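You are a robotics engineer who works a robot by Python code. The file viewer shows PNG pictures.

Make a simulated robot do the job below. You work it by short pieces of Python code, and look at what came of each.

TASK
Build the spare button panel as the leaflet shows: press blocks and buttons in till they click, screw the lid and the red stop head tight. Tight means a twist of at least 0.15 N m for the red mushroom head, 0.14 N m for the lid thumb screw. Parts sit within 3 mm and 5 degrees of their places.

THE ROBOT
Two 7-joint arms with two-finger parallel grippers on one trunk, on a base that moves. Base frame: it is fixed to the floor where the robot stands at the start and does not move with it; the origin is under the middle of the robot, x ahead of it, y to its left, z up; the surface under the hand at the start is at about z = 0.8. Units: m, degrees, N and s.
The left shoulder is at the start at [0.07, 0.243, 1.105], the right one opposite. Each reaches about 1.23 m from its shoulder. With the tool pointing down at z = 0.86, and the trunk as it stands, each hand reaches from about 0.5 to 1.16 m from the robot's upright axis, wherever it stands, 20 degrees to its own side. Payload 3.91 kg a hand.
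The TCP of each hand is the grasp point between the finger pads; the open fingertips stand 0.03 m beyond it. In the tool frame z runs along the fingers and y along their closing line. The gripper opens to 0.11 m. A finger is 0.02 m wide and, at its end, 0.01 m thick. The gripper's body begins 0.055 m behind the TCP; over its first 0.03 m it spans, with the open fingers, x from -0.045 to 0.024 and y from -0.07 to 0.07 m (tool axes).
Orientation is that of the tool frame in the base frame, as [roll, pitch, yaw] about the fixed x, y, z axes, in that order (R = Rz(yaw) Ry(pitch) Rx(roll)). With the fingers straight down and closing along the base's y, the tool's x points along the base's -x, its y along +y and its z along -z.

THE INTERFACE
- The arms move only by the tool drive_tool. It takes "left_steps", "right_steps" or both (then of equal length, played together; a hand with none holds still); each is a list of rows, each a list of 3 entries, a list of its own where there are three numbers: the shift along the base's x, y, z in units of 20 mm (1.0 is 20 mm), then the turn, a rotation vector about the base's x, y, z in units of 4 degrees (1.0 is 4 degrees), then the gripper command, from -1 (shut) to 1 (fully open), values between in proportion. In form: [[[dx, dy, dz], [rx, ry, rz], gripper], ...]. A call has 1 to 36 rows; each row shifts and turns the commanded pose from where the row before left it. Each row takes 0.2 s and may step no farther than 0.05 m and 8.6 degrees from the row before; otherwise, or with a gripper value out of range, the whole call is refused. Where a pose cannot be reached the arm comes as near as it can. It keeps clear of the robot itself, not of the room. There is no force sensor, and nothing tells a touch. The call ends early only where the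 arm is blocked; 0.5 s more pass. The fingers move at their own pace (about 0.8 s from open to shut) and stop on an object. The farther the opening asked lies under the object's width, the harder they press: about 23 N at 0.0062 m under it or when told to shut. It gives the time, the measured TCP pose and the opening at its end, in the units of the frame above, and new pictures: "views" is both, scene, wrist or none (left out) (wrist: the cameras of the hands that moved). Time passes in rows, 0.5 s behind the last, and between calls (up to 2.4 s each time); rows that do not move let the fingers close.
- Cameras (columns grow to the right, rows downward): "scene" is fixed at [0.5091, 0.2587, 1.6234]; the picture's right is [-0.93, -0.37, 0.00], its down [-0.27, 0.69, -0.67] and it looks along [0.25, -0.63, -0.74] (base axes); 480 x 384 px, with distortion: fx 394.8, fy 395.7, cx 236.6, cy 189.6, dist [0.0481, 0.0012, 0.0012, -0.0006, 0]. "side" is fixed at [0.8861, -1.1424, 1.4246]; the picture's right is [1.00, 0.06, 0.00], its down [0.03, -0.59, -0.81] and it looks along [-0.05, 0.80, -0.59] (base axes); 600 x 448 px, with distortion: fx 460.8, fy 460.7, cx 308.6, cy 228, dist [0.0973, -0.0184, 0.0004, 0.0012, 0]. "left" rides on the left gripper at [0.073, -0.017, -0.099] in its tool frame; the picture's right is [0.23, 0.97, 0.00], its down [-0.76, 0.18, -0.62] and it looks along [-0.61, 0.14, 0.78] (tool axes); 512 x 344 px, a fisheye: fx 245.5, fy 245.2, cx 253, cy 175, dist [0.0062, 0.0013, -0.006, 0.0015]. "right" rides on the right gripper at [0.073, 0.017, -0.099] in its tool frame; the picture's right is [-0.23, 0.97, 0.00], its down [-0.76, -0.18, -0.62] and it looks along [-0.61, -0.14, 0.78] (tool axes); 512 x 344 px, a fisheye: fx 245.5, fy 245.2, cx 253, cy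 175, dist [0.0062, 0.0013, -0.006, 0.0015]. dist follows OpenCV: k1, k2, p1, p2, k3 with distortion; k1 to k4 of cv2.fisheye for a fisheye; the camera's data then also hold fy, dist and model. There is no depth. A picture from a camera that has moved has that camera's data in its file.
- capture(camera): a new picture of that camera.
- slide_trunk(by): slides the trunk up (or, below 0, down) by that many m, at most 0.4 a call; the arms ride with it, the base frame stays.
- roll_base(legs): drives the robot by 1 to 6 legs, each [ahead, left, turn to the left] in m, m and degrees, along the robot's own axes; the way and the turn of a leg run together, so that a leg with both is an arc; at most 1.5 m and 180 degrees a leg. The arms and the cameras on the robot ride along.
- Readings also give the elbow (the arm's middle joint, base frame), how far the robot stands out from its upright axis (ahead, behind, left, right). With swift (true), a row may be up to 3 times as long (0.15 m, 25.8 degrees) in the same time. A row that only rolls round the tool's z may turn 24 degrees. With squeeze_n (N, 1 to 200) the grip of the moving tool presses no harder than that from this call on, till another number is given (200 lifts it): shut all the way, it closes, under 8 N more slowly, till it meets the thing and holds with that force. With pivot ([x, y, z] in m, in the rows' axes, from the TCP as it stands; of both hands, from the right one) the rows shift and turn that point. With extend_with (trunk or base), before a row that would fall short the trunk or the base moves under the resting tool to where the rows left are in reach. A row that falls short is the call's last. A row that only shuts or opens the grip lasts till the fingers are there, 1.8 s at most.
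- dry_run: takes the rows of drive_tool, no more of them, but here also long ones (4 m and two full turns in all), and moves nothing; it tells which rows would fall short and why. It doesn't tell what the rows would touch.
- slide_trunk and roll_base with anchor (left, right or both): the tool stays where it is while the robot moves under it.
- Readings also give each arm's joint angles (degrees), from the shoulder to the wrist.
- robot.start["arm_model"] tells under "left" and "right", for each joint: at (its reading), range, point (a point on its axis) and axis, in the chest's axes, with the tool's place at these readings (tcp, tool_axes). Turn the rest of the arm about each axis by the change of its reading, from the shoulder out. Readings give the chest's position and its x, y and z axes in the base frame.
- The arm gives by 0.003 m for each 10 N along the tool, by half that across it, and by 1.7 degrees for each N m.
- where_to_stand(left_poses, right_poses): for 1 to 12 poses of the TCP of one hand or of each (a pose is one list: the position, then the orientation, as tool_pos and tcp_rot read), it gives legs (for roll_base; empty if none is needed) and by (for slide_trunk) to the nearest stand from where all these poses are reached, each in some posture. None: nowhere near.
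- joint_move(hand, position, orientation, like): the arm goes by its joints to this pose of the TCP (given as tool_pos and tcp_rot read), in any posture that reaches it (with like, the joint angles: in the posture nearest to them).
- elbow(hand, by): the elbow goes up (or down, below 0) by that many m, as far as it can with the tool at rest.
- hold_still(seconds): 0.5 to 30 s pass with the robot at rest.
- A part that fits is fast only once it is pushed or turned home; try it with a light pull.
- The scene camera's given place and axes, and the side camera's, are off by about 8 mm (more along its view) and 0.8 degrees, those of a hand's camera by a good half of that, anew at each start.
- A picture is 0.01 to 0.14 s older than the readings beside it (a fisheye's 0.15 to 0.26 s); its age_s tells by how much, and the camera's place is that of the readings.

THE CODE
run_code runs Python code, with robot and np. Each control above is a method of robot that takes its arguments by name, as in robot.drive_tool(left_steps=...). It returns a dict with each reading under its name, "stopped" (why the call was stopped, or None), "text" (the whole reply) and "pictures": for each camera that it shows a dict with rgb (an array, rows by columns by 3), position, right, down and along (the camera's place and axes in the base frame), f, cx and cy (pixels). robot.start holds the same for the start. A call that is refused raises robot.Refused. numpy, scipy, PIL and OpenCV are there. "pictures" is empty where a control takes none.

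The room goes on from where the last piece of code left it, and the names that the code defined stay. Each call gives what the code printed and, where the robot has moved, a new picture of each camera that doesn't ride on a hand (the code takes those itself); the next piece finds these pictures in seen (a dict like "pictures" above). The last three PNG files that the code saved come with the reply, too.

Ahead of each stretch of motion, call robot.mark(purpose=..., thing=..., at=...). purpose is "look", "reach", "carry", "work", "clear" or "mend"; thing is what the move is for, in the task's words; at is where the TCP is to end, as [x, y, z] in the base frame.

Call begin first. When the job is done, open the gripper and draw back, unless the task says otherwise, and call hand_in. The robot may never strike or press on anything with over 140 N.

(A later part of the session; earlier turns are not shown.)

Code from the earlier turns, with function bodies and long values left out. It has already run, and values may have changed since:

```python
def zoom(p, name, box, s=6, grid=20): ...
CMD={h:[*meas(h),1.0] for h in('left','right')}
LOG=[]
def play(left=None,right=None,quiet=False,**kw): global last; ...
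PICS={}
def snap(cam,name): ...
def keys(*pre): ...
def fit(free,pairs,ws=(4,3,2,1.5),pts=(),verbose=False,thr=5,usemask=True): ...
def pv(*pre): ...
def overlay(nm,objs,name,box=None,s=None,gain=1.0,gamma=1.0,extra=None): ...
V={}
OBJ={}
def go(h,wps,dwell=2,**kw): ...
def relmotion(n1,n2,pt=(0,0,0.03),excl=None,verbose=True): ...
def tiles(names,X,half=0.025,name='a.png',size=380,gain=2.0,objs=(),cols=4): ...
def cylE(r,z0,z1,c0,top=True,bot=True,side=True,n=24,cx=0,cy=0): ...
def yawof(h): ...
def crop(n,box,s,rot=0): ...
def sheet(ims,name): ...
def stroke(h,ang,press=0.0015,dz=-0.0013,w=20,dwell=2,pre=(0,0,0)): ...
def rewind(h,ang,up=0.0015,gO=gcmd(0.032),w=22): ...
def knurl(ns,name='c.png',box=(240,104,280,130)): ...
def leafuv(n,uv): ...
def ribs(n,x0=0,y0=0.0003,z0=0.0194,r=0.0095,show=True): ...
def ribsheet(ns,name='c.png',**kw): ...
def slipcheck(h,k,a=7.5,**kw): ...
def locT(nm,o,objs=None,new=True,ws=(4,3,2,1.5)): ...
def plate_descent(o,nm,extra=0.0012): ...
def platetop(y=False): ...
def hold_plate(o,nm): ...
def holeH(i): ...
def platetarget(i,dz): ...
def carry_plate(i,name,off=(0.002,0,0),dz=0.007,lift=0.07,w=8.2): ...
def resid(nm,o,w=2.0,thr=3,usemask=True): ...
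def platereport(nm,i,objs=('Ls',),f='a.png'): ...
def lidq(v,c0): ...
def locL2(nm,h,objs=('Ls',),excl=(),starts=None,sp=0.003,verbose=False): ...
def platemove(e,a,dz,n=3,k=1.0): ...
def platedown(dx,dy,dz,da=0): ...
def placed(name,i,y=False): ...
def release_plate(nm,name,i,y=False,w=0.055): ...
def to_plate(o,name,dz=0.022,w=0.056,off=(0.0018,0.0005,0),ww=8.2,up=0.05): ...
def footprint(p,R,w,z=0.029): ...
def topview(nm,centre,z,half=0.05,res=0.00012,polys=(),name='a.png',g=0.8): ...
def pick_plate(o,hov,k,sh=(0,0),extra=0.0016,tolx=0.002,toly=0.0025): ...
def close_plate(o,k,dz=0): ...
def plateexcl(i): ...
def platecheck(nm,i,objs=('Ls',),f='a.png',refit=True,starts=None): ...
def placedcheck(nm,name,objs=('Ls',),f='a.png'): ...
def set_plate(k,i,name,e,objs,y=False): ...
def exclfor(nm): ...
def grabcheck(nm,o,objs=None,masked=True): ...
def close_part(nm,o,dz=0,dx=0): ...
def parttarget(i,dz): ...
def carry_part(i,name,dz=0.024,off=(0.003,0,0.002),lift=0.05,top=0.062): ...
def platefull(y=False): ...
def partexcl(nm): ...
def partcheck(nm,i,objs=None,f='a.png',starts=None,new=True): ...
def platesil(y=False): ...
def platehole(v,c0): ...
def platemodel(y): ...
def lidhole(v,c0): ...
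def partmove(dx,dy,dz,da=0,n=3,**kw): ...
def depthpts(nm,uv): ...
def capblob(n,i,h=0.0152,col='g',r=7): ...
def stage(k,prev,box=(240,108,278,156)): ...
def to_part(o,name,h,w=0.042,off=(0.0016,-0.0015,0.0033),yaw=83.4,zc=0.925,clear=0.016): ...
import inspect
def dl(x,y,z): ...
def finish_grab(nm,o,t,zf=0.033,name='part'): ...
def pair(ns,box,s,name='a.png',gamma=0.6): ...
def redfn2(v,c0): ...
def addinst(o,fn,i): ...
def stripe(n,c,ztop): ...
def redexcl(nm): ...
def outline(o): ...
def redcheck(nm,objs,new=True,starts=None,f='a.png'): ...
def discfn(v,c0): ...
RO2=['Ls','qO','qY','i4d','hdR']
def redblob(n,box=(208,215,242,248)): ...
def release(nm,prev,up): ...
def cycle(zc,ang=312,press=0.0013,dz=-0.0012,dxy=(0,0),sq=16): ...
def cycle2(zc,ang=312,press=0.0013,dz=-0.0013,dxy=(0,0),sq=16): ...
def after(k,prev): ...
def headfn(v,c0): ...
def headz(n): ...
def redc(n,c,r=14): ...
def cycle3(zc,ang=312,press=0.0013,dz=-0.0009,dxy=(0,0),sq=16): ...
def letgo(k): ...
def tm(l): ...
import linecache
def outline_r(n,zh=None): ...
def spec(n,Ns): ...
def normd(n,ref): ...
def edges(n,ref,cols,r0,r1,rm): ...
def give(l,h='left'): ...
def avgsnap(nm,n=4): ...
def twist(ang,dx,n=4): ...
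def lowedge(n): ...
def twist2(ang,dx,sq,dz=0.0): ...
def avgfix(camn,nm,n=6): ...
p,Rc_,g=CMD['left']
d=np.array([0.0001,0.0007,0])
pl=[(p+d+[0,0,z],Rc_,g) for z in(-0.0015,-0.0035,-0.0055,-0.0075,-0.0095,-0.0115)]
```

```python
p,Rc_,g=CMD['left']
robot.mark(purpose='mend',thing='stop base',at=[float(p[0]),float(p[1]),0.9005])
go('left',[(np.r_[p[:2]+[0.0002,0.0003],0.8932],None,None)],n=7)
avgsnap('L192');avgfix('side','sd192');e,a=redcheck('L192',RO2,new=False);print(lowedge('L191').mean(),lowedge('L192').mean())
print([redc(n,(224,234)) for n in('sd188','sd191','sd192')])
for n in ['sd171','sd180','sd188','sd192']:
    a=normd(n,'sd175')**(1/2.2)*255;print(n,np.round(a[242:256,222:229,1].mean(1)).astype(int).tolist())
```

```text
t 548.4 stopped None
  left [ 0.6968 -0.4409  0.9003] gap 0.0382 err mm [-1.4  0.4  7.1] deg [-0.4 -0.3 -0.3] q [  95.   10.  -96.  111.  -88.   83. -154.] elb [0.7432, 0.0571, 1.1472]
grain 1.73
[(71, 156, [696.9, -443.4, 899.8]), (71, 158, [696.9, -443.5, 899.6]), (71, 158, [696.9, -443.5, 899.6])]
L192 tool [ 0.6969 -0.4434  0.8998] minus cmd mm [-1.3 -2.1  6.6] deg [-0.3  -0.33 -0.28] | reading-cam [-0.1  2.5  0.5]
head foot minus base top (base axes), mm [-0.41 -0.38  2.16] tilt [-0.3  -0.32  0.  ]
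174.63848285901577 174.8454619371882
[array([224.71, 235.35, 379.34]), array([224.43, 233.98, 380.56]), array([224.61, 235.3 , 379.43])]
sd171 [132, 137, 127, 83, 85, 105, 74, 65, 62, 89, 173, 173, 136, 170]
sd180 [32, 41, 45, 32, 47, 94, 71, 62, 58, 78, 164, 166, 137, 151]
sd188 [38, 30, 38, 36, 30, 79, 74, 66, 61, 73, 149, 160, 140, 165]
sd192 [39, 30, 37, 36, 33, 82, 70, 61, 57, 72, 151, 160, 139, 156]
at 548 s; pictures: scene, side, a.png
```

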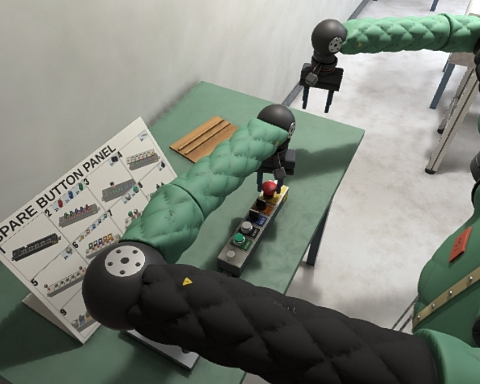

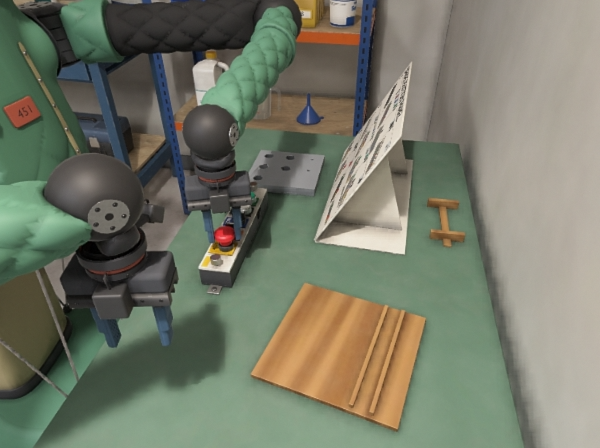

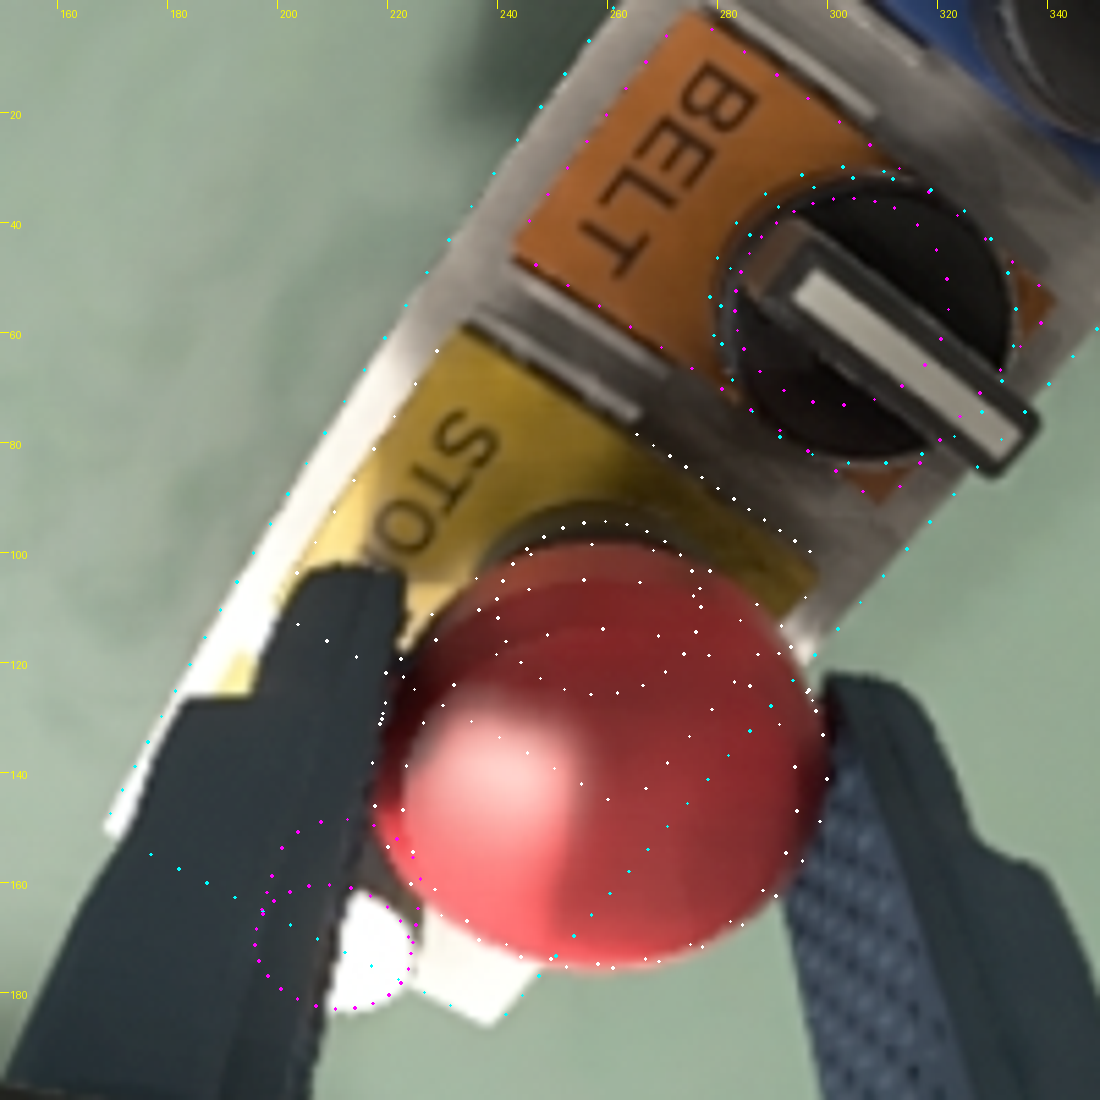

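```python
p,Rc_,g=CMD['left']
go('left',[(np.r_[p[:2],0.9021],None,None)],n=6)
avgsnap('L193');avgfix('side','sd193');x=relmotion('L192','L193',excl=[(170,85,330,200)]);print(lowedge('L192').mean(),lowedge('L193').mean())
print([redc(n,(224,234)) for n in('sd192','sd193')])
```

```text
t 550.1 stopped None
  left [ 0.6967 -0.4406  0.9007] gap 0.0382 err mm [-1.5  0.7 -1.4] deg [-0.4 -0.3 -0.3] q [  95.   10.  -96.  111.  -88.   83. -154.] elb [0.7474, 0.0587, 1.1523]
grain 1.88
rel L192 L193 mm [0.01 0.26 0.57] deg [-0.05 -0.04  0.01] n 91 med 0.137
174.8454619371882 174.84468258196821
[array([224.61, 235.3 , 379.43]), array([224.57, 235.03, 378.06])]
at 550 s; pictures: scene, side
```

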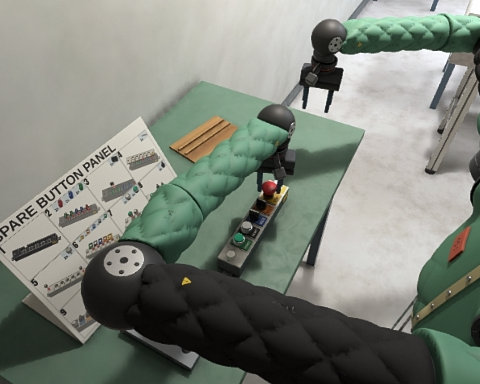

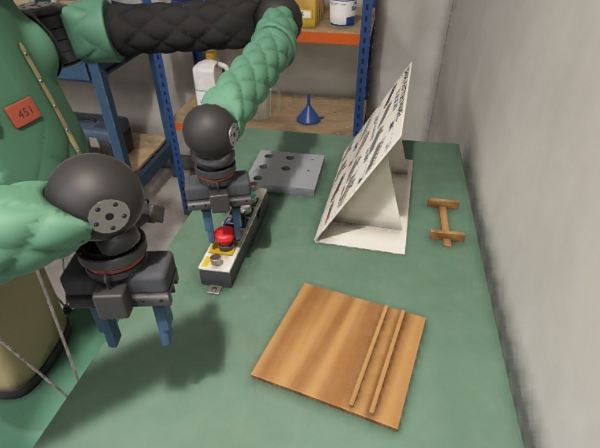

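```python
p,Rc_,g=CMD['left']
go('left',[(p+[0,0,0.0015],None,None)],n=2,dwell=3)
avgsnap('L194');avgfix('side','sd194');x=relmotion('L193','L194',excl=[(170,85,330,200)]);print(lowedge('L193').mean(),lowedge('L194').mean())
print([redc(n,(224,234)) for n in('sd192','sd193','sd194')])
for n in ['sd171','sd192','sd193','sd194']:
    a=normd(n,'sd175')**(1/2.2)*255;print(n,np.round(a[242:256,222:229,1].mean(1)).astype(int).tolist())
```

```text
t 551.2 stopped None
  left [ 0.697  -0.441   0.9022] gap 0.0382 err mm [-1.2  0.3 -1.4] deg [-0.4 -0.3 -0.3] q [  95.   10.  -96.  111.  -88.   83. -154.] elb [0.7486, 0.0604, 1.1519]
grain 4.78
rel L193 L194 mm [0.   0.1  1.58] deg [-0.02 -0.14  0.02] n 72 med 0.18
174.84468258196821 174.86157901564192
[array([224.61, 235.3 , 379.43]), array([224.57, 235.03, 378.06]), array([224.55, 234.42, 379.38])]
sd171 [132, 137, 127, 83, 85, 105, 74, 65, 62, 89, 173, 173, 136, 170]
sd192 [39, 30, 37, 36, 33, 82, 70, 61, 57, 72, 151, 160, 139, 156]
sd193 [34, 32, 40, 38, 50, 90, 70, 63, 60, 89, 161, 162, 138, 155]
sd194 [31, 38, 35, 32, 82, 84, 69, 66, 71, 122, 149, 151, 136, 155]
at 551 s; pictures: scene, side
```

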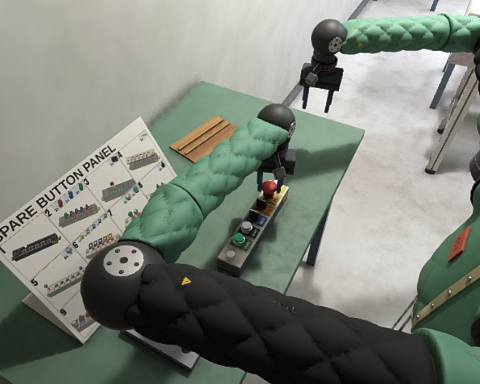

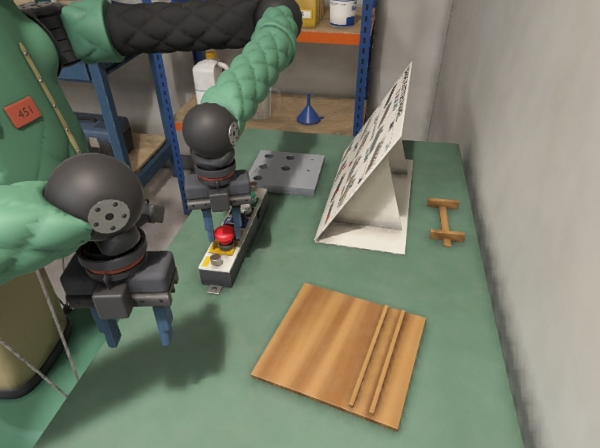

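```python
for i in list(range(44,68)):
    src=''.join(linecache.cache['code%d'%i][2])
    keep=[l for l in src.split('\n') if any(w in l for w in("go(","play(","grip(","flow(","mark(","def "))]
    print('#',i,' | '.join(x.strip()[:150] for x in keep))
for l in LOG:
    p=l['right_tool_pos']
    if 20<l['time_s']<130 and p[2]<0.862 and p[0]<0.75: print(l['time_s'],p,l['right_finger_gap'],l['right_tcp_rot'])
```

```text
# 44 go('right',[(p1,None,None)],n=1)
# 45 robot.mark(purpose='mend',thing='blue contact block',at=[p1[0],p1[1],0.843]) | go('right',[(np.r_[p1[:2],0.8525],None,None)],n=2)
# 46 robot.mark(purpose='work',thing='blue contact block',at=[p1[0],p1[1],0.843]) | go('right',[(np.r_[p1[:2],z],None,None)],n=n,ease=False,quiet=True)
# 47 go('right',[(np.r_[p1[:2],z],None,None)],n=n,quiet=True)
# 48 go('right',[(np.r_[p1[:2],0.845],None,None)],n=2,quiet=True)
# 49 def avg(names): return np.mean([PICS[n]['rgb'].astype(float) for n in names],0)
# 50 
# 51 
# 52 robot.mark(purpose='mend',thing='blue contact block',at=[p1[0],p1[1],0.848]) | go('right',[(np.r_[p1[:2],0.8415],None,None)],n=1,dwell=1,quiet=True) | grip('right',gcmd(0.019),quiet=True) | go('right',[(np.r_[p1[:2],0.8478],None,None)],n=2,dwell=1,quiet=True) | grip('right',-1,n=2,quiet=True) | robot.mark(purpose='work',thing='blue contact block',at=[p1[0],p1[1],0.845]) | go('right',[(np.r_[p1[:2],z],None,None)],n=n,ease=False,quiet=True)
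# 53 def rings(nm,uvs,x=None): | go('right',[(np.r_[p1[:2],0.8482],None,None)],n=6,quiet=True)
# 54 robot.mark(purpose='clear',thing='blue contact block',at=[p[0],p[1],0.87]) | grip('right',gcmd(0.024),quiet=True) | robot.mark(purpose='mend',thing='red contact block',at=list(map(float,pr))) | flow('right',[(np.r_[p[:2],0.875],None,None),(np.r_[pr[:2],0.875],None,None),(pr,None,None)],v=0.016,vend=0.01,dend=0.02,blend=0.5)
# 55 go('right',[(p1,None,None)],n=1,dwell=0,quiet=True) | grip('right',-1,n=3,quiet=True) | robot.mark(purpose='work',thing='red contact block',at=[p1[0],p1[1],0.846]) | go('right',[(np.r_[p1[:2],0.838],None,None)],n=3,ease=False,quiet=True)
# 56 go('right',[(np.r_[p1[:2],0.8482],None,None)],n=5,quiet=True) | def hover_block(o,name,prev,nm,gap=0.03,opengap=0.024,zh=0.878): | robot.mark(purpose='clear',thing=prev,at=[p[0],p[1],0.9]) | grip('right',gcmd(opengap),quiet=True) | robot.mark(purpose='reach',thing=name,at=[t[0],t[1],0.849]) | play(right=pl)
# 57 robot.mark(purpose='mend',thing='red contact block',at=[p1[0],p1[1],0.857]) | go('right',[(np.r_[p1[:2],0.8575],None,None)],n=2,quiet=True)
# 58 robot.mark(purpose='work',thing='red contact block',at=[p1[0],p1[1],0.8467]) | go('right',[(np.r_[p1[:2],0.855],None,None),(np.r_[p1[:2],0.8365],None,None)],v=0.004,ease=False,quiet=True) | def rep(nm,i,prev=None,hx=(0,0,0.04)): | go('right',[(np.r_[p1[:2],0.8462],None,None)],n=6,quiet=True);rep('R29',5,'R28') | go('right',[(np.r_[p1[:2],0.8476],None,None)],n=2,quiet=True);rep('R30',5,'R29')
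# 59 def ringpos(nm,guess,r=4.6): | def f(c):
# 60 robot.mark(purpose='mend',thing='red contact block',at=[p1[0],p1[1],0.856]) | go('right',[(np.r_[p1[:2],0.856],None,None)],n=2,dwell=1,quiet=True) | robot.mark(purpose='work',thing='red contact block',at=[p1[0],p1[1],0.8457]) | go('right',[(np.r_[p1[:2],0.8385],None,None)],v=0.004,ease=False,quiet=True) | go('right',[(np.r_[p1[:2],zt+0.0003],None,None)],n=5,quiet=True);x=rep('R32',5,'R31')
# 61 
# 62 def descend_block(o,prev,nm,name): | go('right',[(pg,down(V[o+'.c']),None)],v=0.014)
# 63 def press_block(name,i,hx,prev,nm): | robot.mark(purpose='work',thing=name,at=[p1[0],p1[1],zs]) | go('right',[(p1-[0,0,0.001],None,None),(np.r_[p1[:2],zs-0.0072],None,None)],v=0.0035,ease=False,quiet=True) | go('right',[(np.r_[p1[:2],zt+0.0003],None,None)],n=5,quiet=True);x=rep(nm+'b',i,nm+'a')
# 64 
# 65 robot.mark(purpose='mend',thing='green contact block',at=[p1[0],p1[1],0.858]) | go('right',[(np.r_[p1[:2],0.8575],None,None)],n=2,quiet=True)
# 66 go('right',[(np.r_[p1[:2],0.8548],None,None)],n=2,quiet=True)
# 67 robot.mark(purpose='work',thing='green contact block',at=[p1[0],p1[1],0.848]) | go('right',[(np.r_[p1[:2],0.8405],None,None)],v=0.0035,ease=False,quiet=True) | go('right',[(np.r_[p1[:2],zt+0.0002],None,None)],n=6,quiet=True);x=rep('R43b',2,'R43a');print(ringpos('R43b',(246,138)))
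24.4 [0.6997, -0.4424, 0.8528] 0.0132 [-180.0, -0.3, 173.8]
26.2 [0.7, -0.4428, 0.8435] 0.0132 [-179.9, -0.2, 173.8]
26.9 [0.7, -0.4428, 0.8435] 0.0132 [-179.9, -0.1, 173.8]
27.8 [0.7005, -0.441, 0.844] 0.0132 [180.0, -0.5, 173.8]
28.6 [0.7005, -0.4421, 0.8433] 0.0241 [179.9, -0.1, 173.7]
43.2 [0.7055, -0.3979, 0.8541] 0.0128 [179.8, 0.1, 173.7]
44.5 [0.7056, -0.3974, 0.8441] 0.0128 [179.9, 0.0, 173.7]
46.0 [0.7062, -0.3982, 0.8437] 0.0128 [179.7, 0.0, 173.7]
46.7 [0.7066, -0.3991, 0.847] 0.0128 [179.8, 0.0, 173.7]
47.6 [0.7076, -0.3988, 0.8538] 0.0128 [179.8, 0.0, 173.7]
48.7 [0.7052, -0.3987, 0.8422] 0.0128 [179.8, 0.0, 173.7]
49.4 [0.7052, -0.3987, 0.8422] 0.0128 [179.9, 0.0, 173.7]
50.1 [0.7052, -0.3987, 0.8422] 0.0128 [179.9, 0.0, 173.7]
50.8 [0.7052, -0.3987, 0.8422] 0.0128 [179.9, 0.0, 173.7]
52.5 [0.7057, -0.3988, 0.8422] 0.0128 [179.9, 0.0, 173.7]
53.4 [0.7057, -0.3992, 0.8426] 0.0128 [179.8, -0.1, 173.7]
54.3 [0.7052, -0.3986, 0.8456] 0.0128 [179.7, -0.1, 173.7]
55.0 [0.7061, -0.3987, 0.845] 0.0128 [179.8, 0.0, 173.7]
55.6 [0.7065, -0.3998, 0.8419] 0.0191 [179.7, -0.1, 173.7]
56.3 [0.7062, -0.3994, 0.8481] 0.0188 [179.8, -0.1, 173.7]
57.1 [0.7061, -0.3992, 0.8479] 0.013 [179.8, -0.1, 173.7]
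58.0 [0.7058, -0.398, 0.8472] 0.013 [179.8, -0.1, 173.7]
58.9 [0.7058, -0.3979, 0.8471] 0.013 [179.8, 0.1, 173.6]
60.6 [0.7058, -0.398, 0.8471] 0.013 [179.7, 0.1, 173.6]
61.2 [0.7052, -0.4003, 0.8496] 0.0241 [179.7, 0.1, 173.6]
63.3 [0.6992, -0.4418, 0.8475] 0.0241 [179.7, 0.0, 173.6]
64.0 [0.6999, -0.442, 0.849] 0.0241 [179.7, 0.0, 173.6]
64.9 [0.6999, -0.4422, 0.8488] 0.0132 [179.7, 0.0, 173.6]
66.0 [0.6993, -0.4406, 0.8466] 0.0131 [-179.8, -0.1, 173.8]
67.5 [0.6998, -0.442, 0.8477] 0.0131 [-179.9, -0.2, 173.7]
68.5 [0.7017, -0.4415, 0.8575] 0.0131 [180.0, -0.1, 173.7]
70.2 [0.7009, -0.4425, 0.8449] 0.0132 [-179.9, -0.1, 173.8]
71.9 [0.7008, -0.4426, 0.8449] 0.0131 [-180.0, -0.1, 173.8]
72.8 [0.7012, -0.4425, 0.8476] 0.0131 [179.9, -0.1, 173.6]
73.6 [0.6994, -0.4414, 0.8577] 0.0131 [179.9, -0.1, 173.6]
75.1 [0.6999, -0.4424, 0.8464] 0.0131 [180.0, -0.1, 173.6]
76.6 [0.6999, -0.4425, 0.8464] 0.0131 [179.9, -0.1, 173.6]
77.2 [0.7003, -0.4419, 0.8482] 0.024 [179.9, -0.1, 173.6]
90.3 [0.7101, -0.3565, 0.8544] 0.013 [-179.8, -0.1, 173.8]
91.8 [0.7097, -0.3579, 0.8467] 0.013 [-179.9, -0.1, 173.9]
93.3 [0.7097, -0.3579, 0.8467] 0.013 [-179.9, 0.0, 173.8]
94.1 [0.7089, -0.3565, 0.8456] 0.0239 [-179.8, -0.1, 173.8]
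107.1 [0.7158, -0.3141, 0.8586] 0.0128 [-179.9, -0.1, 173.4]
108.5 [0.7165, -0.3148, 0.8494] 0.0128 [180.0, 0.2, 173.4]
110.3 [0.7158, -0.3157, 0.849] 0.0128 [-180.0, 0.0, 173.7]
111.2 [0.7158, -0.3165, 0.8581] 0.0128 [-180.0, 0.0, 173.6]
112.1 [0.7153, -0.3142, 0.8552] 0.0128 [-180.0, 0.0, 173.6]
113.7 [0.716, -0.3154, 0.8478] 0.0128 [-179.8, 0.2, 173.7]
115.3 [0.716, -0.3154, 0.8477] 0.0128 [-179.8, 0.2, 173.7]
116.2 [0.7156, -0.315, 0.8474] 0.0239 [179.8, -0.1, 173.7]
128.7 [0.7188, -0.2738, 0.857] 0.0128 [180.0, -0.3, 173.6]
at 551 s; pictures: none, as the robot has not moved
```

```python
def botfn(v,c0): return cylE(0.01422,0,0.0097,c0,n=48,side=False,top=False)
def topfn(v,c0): return cylE(0.01422,0,0.0097,c0,n=32,side=False,bot=False)
for o,fn,src in(('i4b',botfn,'i4'),('i4t',topfn,'i4'),('iSb',botfn,'iS')):
    OBJ[o]=dict(OBJ[src],fn=fn)
    for s in 'xyzc': V[o+'.'+s]=V[src+'.'+s]
names=['L160','L168','L171','L172','L175','L180','L183b','L185','L186','L190']
tiles(['L160','L168','L171','L172','L180','L185','L186','L190'],holeH(4)[0]+[0,0,0.008],half=0.026,name='a.png',size=380,gain=1.8,objs=['i4b'])
tiles(['L168','L171','L172','L180','L185','L186','L192','L194'],holeH(5)[0]+[0,0,0.008],half=0.026,name='b.png',size=380,gain=1.8,objs=['iSb'])
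```

```text
at 551 s; pictures: a.png, b.png
```

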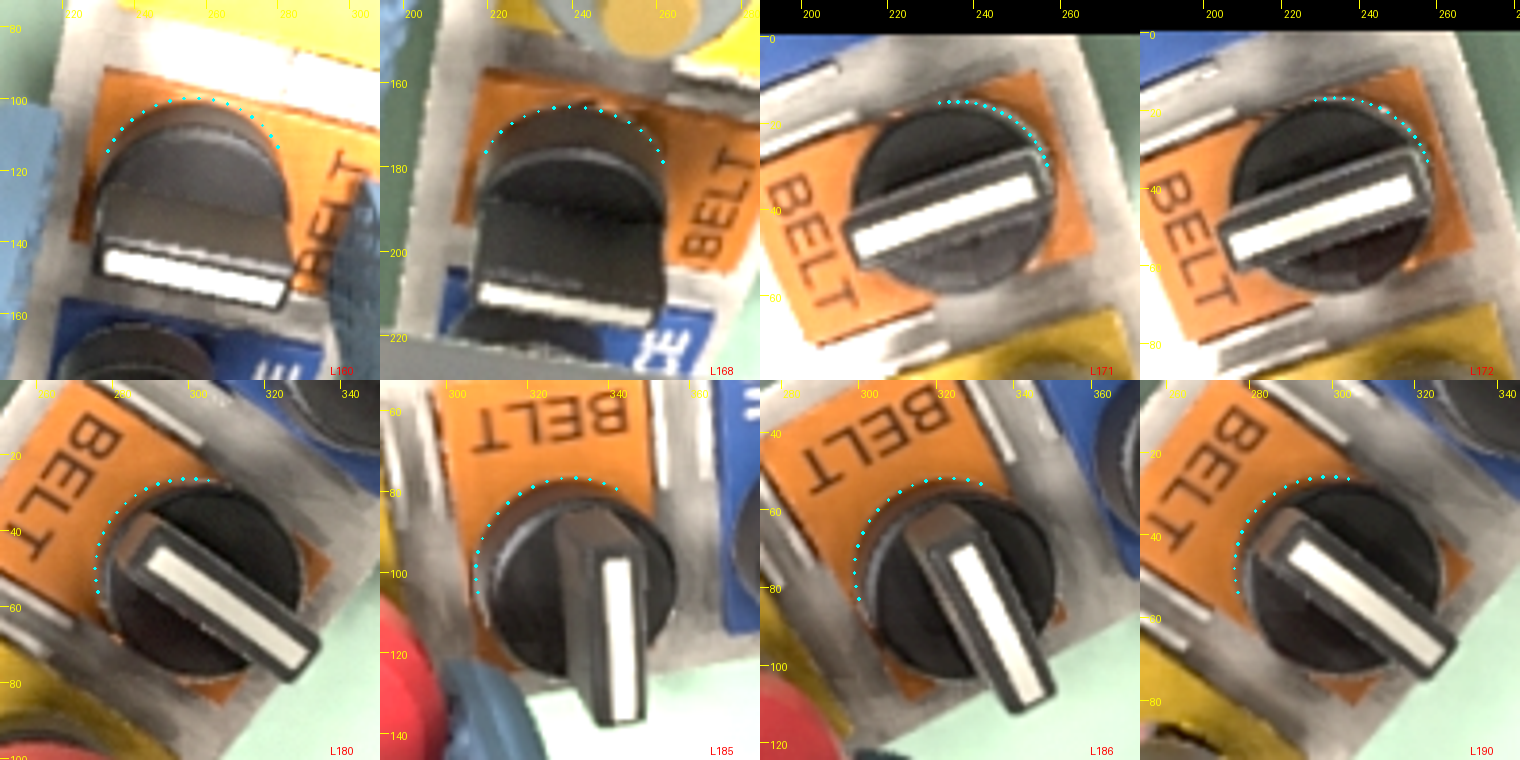

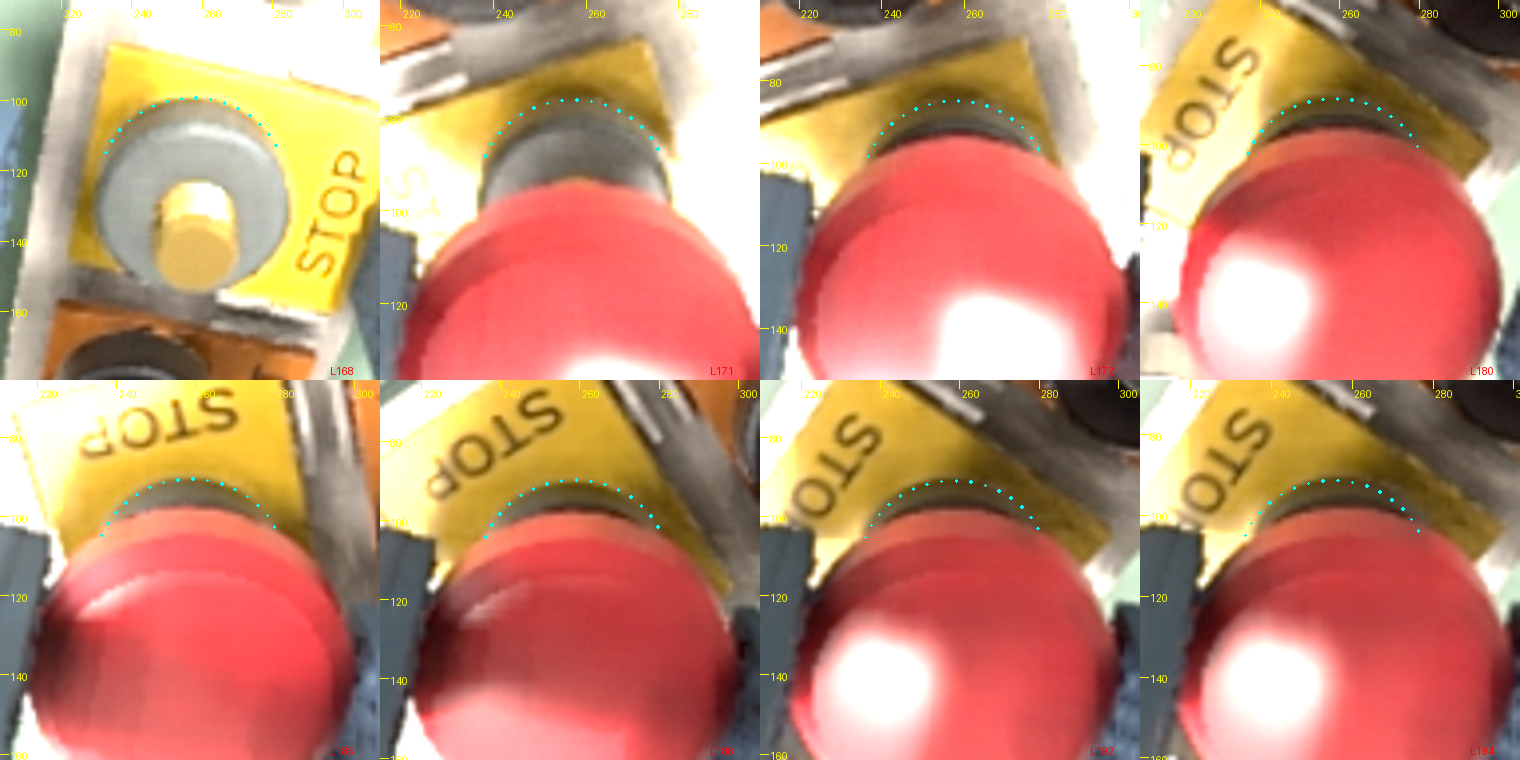

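```python
p,Rc_,g=CMD['left']
robot.mark(purpose='mend',thing='stop base',at=[float(p[0]),float(p[1]),0.926])
d=np.array([0,0,0.024])
pl=[(p+d*k,Rc_,g) for k in(0.1,0.35,0.65,0.9,1.0)];play(left=pl+[pl[-1]]*2)
avgsnap('L195');avgfix('side','sd195',10);avgfix('scene','sc195',10);e,a=redcheck('L195',RO2,new=False)
zoom(np.clip(255*(PICS['sd195']['rgb']/255.)**0.55,0,255),'b.png',(203,208,247,260),16,10)
zoom(np.clip(255*(PICS['sc195']['rgb']/255.)**0.5,0,255),'c.png',(250,166,292,210),16,10)
```

```text
t 552.7 stopped None
  left [ 0.6957 -0.4411  0.9266] gap 0.0382 err mm [-2.5  0.2 -1. ] deg [-0.1 -0.2 -0.1] q [  96.   10.  -94.  111.  -86.   85. -154.] elb [0.7456, 0.0622, 1.1651]
grain 3.2
[(77, 176, [696.8, -443.0, 927.3]), (77, 176, [696.8, -443.0, 927.3]), (77, 175, [696.9, -443.0, 927.3])]
L195 tool [ 0.6968 -0.443   0.9273] minus cmd mm [-1.4 -1.7 -0.3] deg [-0.16 -0.18 -0.15] | reading-cam [-1.1  1.9 -0.7]
head foot minus base top (base axes), mm [-0.55  0.12 29.69] tilt [-0.16 -0.17 -0.  ]
at 553 s; pictures: scene, side, a.png, b.png, c.png
```

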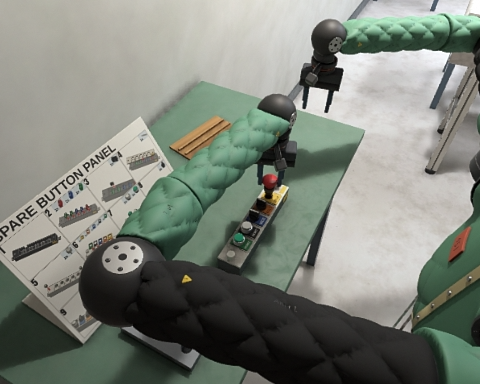

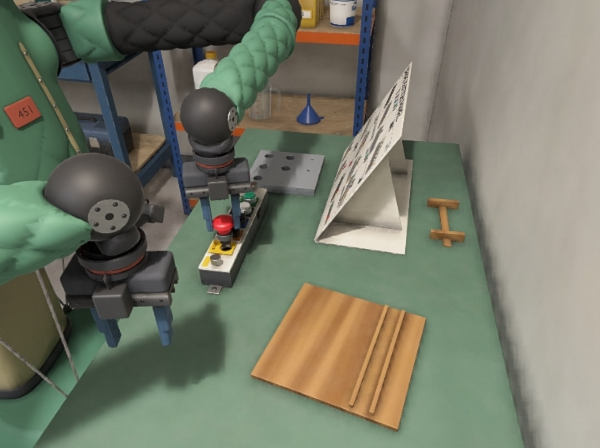

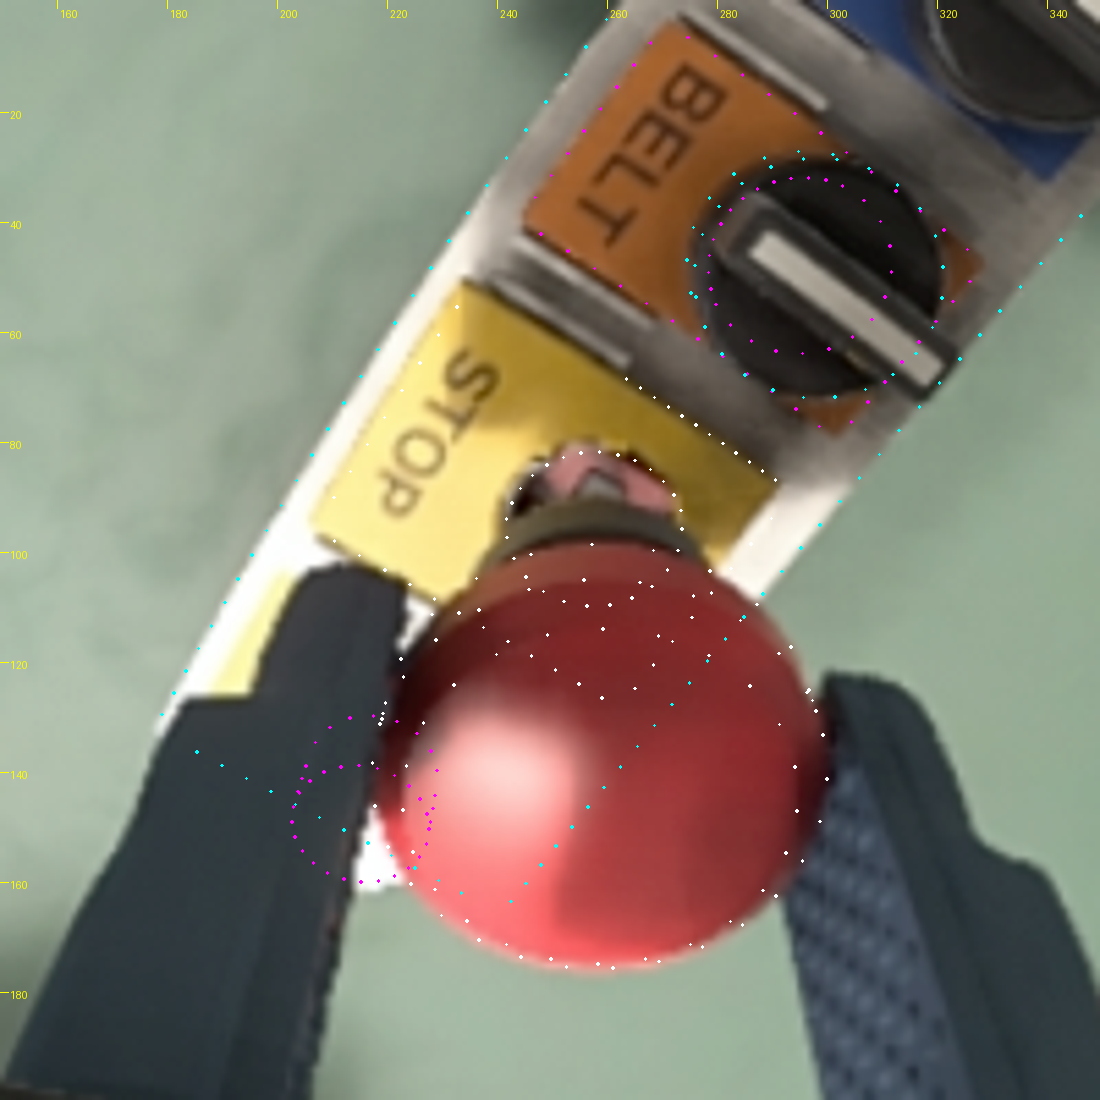

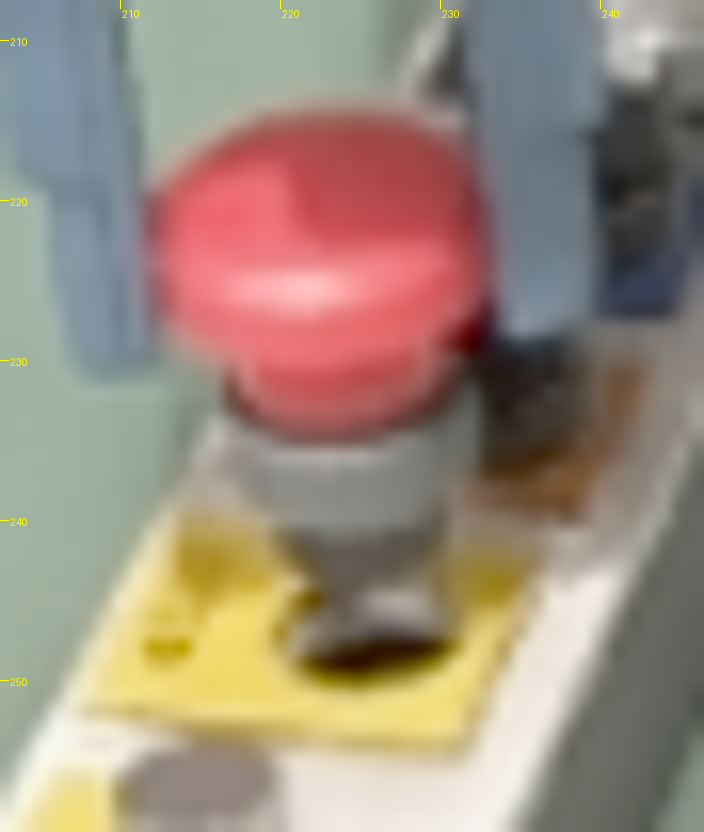

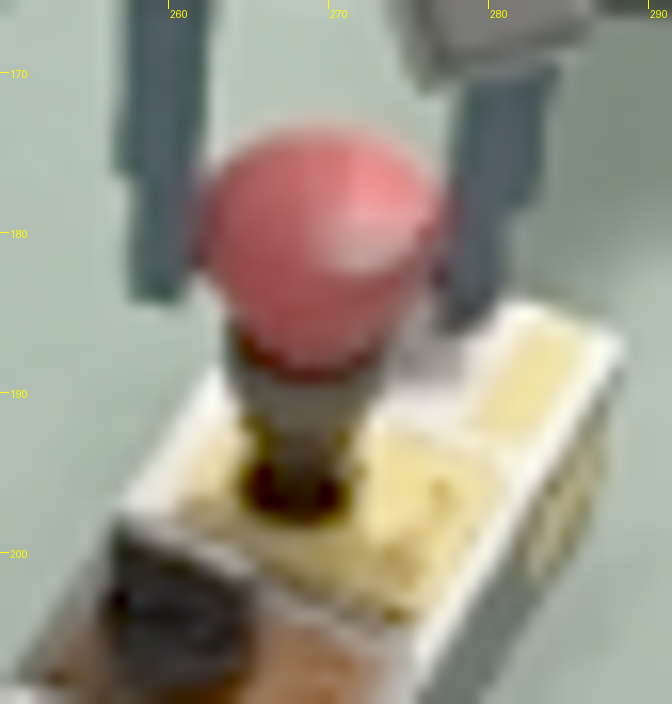

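```python
qY0={k:V[k] for k in keys('qY')};print({k:round(float(v),4) for k,v in qY0.items()})
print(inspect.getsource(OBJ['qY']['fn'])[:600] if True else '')
for n in ['L168','L171','L180','L185','L188','L190','L191','L192','L195']:
    V.update(qY0)
    if n!='L168': PICS[n]['excl']=redexcl(n)
    fit(['qY.x','qY.y','qY.c'],[(n,'qY')],ws=(3,2,1.5),thr=3);print(n,end=' ');pv('qY')
overlay('L195',['qY','Ls'],'a.png',(195,40,305,125),10,gamma=0.9)
```

```text
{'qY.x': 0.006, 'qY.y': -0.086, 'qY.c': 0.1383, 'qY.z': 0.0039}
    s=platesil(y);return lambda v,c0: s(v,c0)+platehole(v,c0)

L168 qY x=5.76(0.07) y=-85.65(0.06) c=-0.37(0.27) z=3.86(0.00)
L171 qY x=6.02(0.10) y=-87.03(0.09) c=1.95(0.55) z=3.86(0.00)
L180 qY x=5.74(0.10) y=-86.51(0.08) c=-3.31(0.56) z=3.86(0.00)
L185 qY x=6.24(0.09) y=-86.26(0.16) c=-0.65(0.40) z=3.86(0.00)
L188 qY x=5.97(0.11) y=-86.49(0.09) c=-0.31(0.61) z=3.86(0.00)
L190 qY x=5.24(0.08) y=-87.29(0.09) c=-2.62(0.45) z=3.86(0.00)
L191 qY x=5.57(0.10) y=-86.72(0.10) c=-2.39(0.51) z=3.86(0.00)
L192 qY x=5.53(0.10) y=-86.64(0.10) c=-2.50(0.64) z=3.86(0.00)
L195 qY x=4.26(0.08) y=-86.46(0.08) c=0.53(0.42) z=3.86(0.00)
at 553 s; pictures: a.png
```

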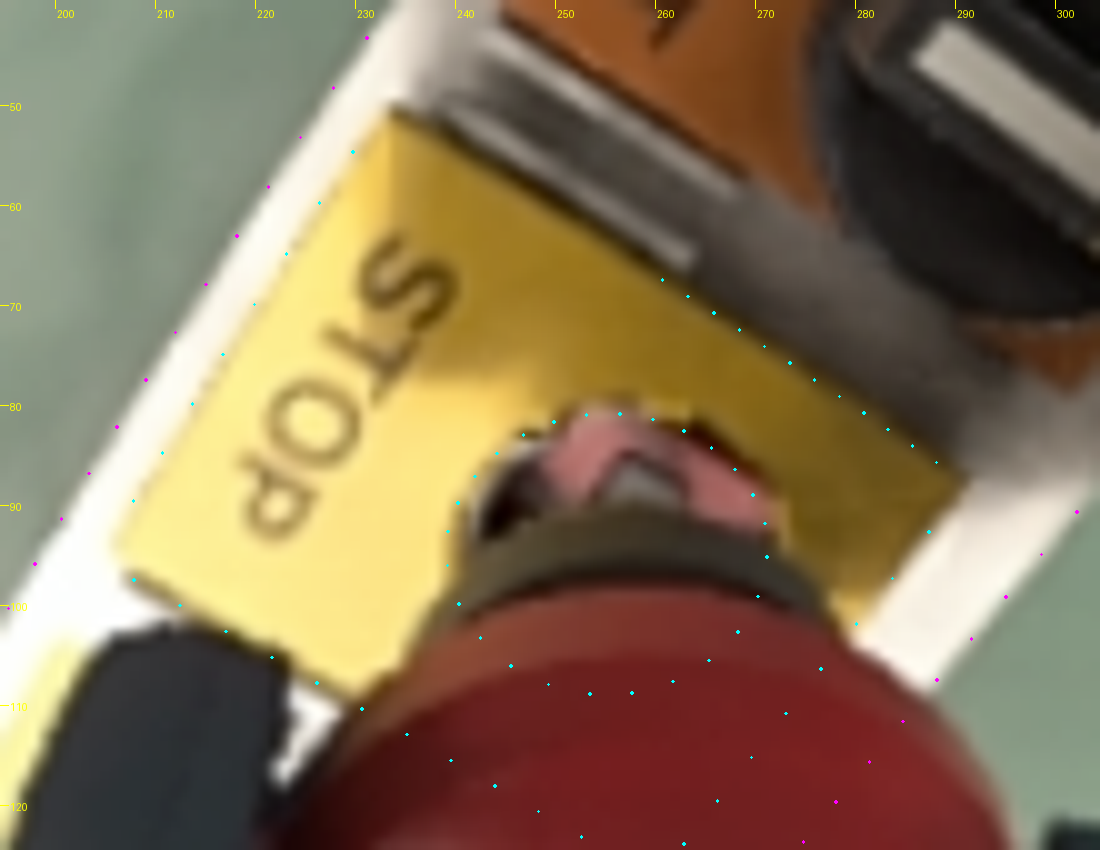

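```python
p,Rc_,g=CMD['left']
robot.mark(purpose='mend',thing='stop base',at=[float(p[0]),float(p[1]),0.9005])
go('left',[(np.r_[p[:2]+[-0.0005,-0.0002],0.9130],None,None)],n=4)
avgsnap('L196');avgfix('side','sd196');RO3=['Ls','qO','i4d','hdR','qY'];e,a=redcheck('L196',RO3,new=False)
overlay('L196',['qY','Ls'],'b.png',(195,40,305,125),9,gamma=0.8)
```

```text
t 554.0 stopped None
  left [ 0.6969 -0.4423  0.9114] gap 0.0382 err mm [-0.8 -0.8 -1.6] deg [-0.1 -0.2 -0.1] q [  96.   10.  -95.  111.  -87.   84. -154.] elb [0.7456, 0.0604, 1.1513]
grain 5.9
[(82, 163, [696.8, -442.8, 911.9]), (82, 162, [696.8, -442.8, 911.9]), (82, 162, [696.7, -442.8, 911.9])]
L196 tool [ 0.6968 -0.4428  0.9119] minus cmd mm [-1.  -1.3 -1.1] deg [-0.26 -0.14 -0.18] | reading-cam [ 0.1  0.5 -0.5]
head foot minus base top (base axes), mm [-0.67  0.22 14.28] tilt [-0.26 -0.14  0.  ]
at 554 s; pictures: scene, side, a.png, b.png
```

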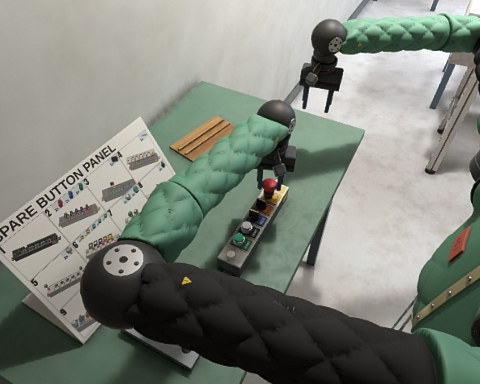

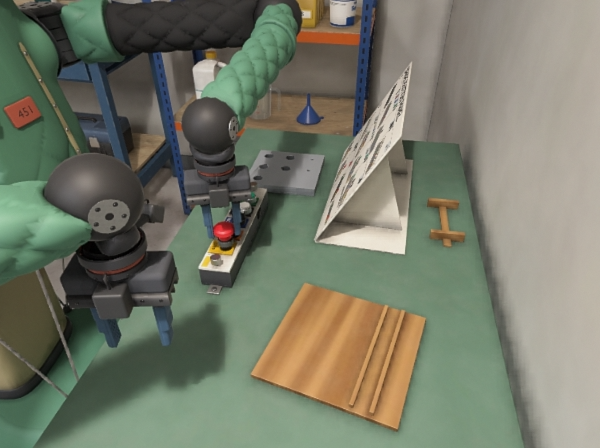

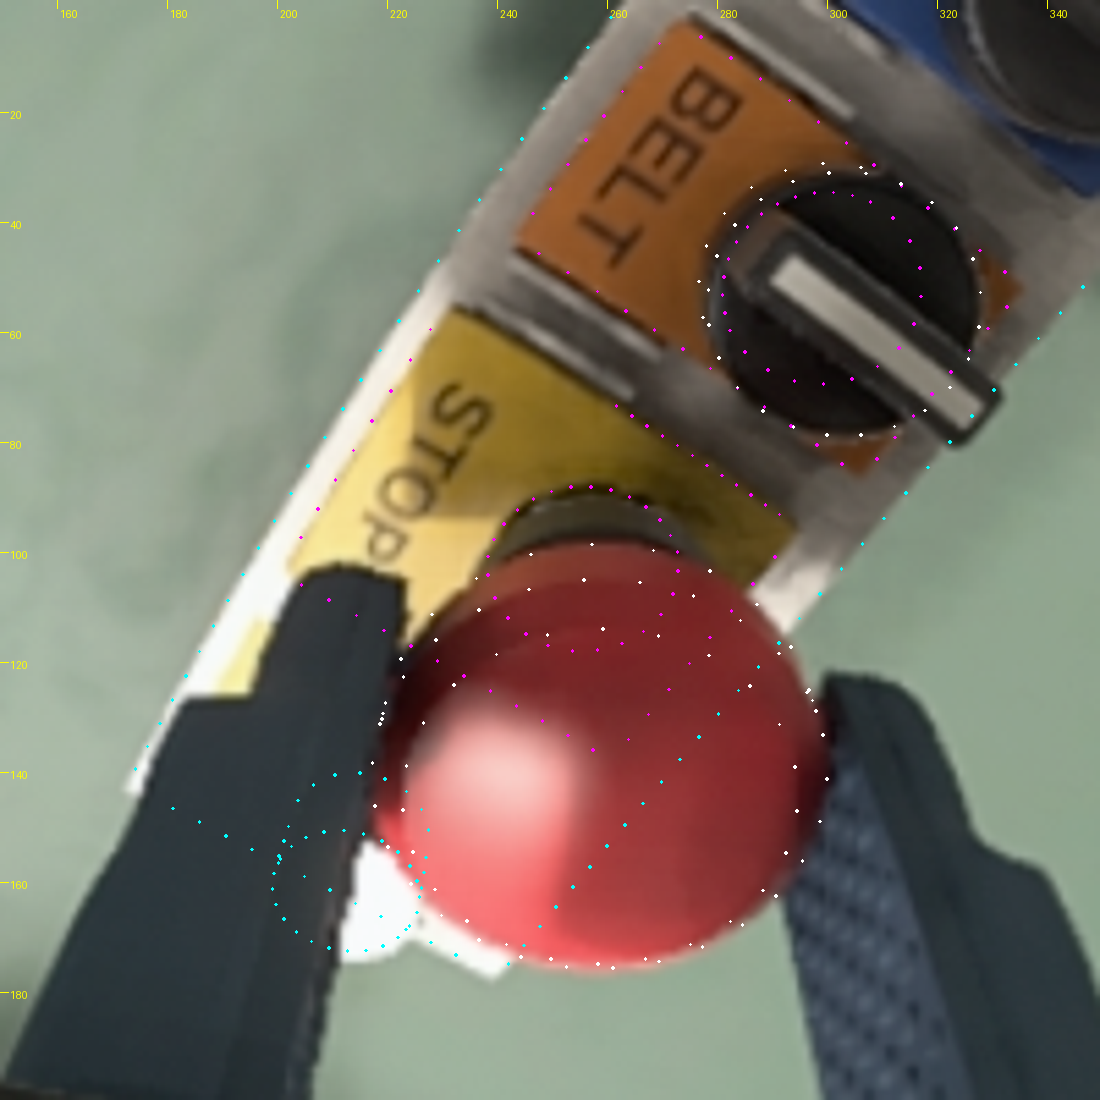

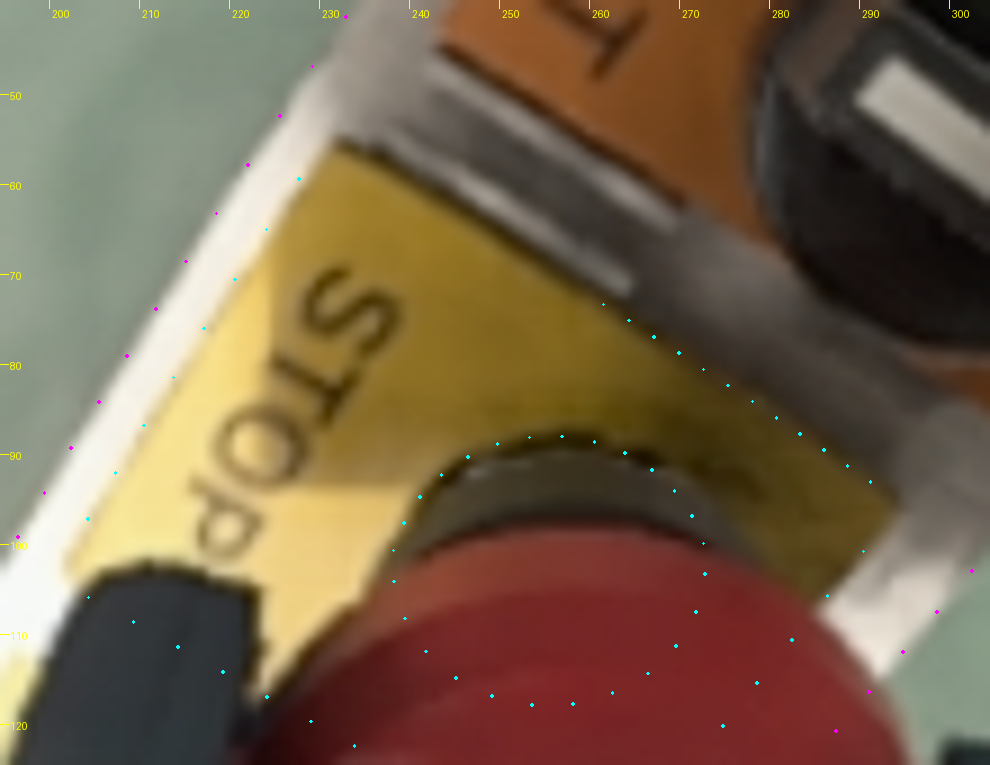

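```python
p,Rc_,g=CMD['left']
pl=[(p+dl(*d),Rc_,g) for d in[(-0.5,-0.3,-0.6),(-0.5,-0.3,-2.2),(-0.3,-0.3,-3.3),(0.3,-0.3,-3.8),(0.7,-0.3,-4.4),(0.7,-0.3,-6.2),(0.7,-0.3,-8.6)]]
play(left=pl+[pl[-1]]*2)
V.update(qY0)
avgsnap('L197');avgfix('side','sd197');e,a=redcheck('L197',RO2,new=False);print(lowedge('L196').mean(),lowedge('L197').mean())
def baseprof(n):
    a=normd(n,'sd175')**(1/2.2)*255;v=a[242:256,222:229,1].mean(1);print(n,np.round(v).astype(int).tolist(),redc(n,(224,234)))
for n in('sd192','sd197'): baseprof(n)
```

```text
t 555.9 stopped None
  left [ 0.6969 -0.4412  0.9034] gap 0.0382 err mm [-1.5  0.7 -1. ] deg [-0.2 -0.5 -0.3] q [  95.   10.  -96.  111.  -88.   84. -154.] elb [0.7469, 0.058, 1.1529]
grain 6.11
[(71, 159, [696.9, -443.0, 903.1]), (70, 159, [696.9, -443.0, 903.1]), (70, 158, [696.9, -443.0, 903.1])]
L197 tool [ 0.6969 -0.443   0.9031] minus cmd mm [-1.5 -1.1 -1.3] deg [-0.26 -0.42 -0.19] | reading-cam [-0.   1.8  0.3]
head foot minus base top (base axes), mm [-0.33  0.03  5.47] tilt [-0.26 -0.42  0.  ]
174.8870572798212 174.86942049319237
sd192 [39, 30, 37, 36, 33, 82, 70, 61, 57, 72, 151, 160, 139, 156] [224.61 235.3  379.43]
sd197 [32, 40, 31, 38, 85, 78, 68, 65, 68, 120, 146, 148, 134, 163] [224.54 234.27 380.38]
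at 556 s; pictures: scene, side, a.png
```

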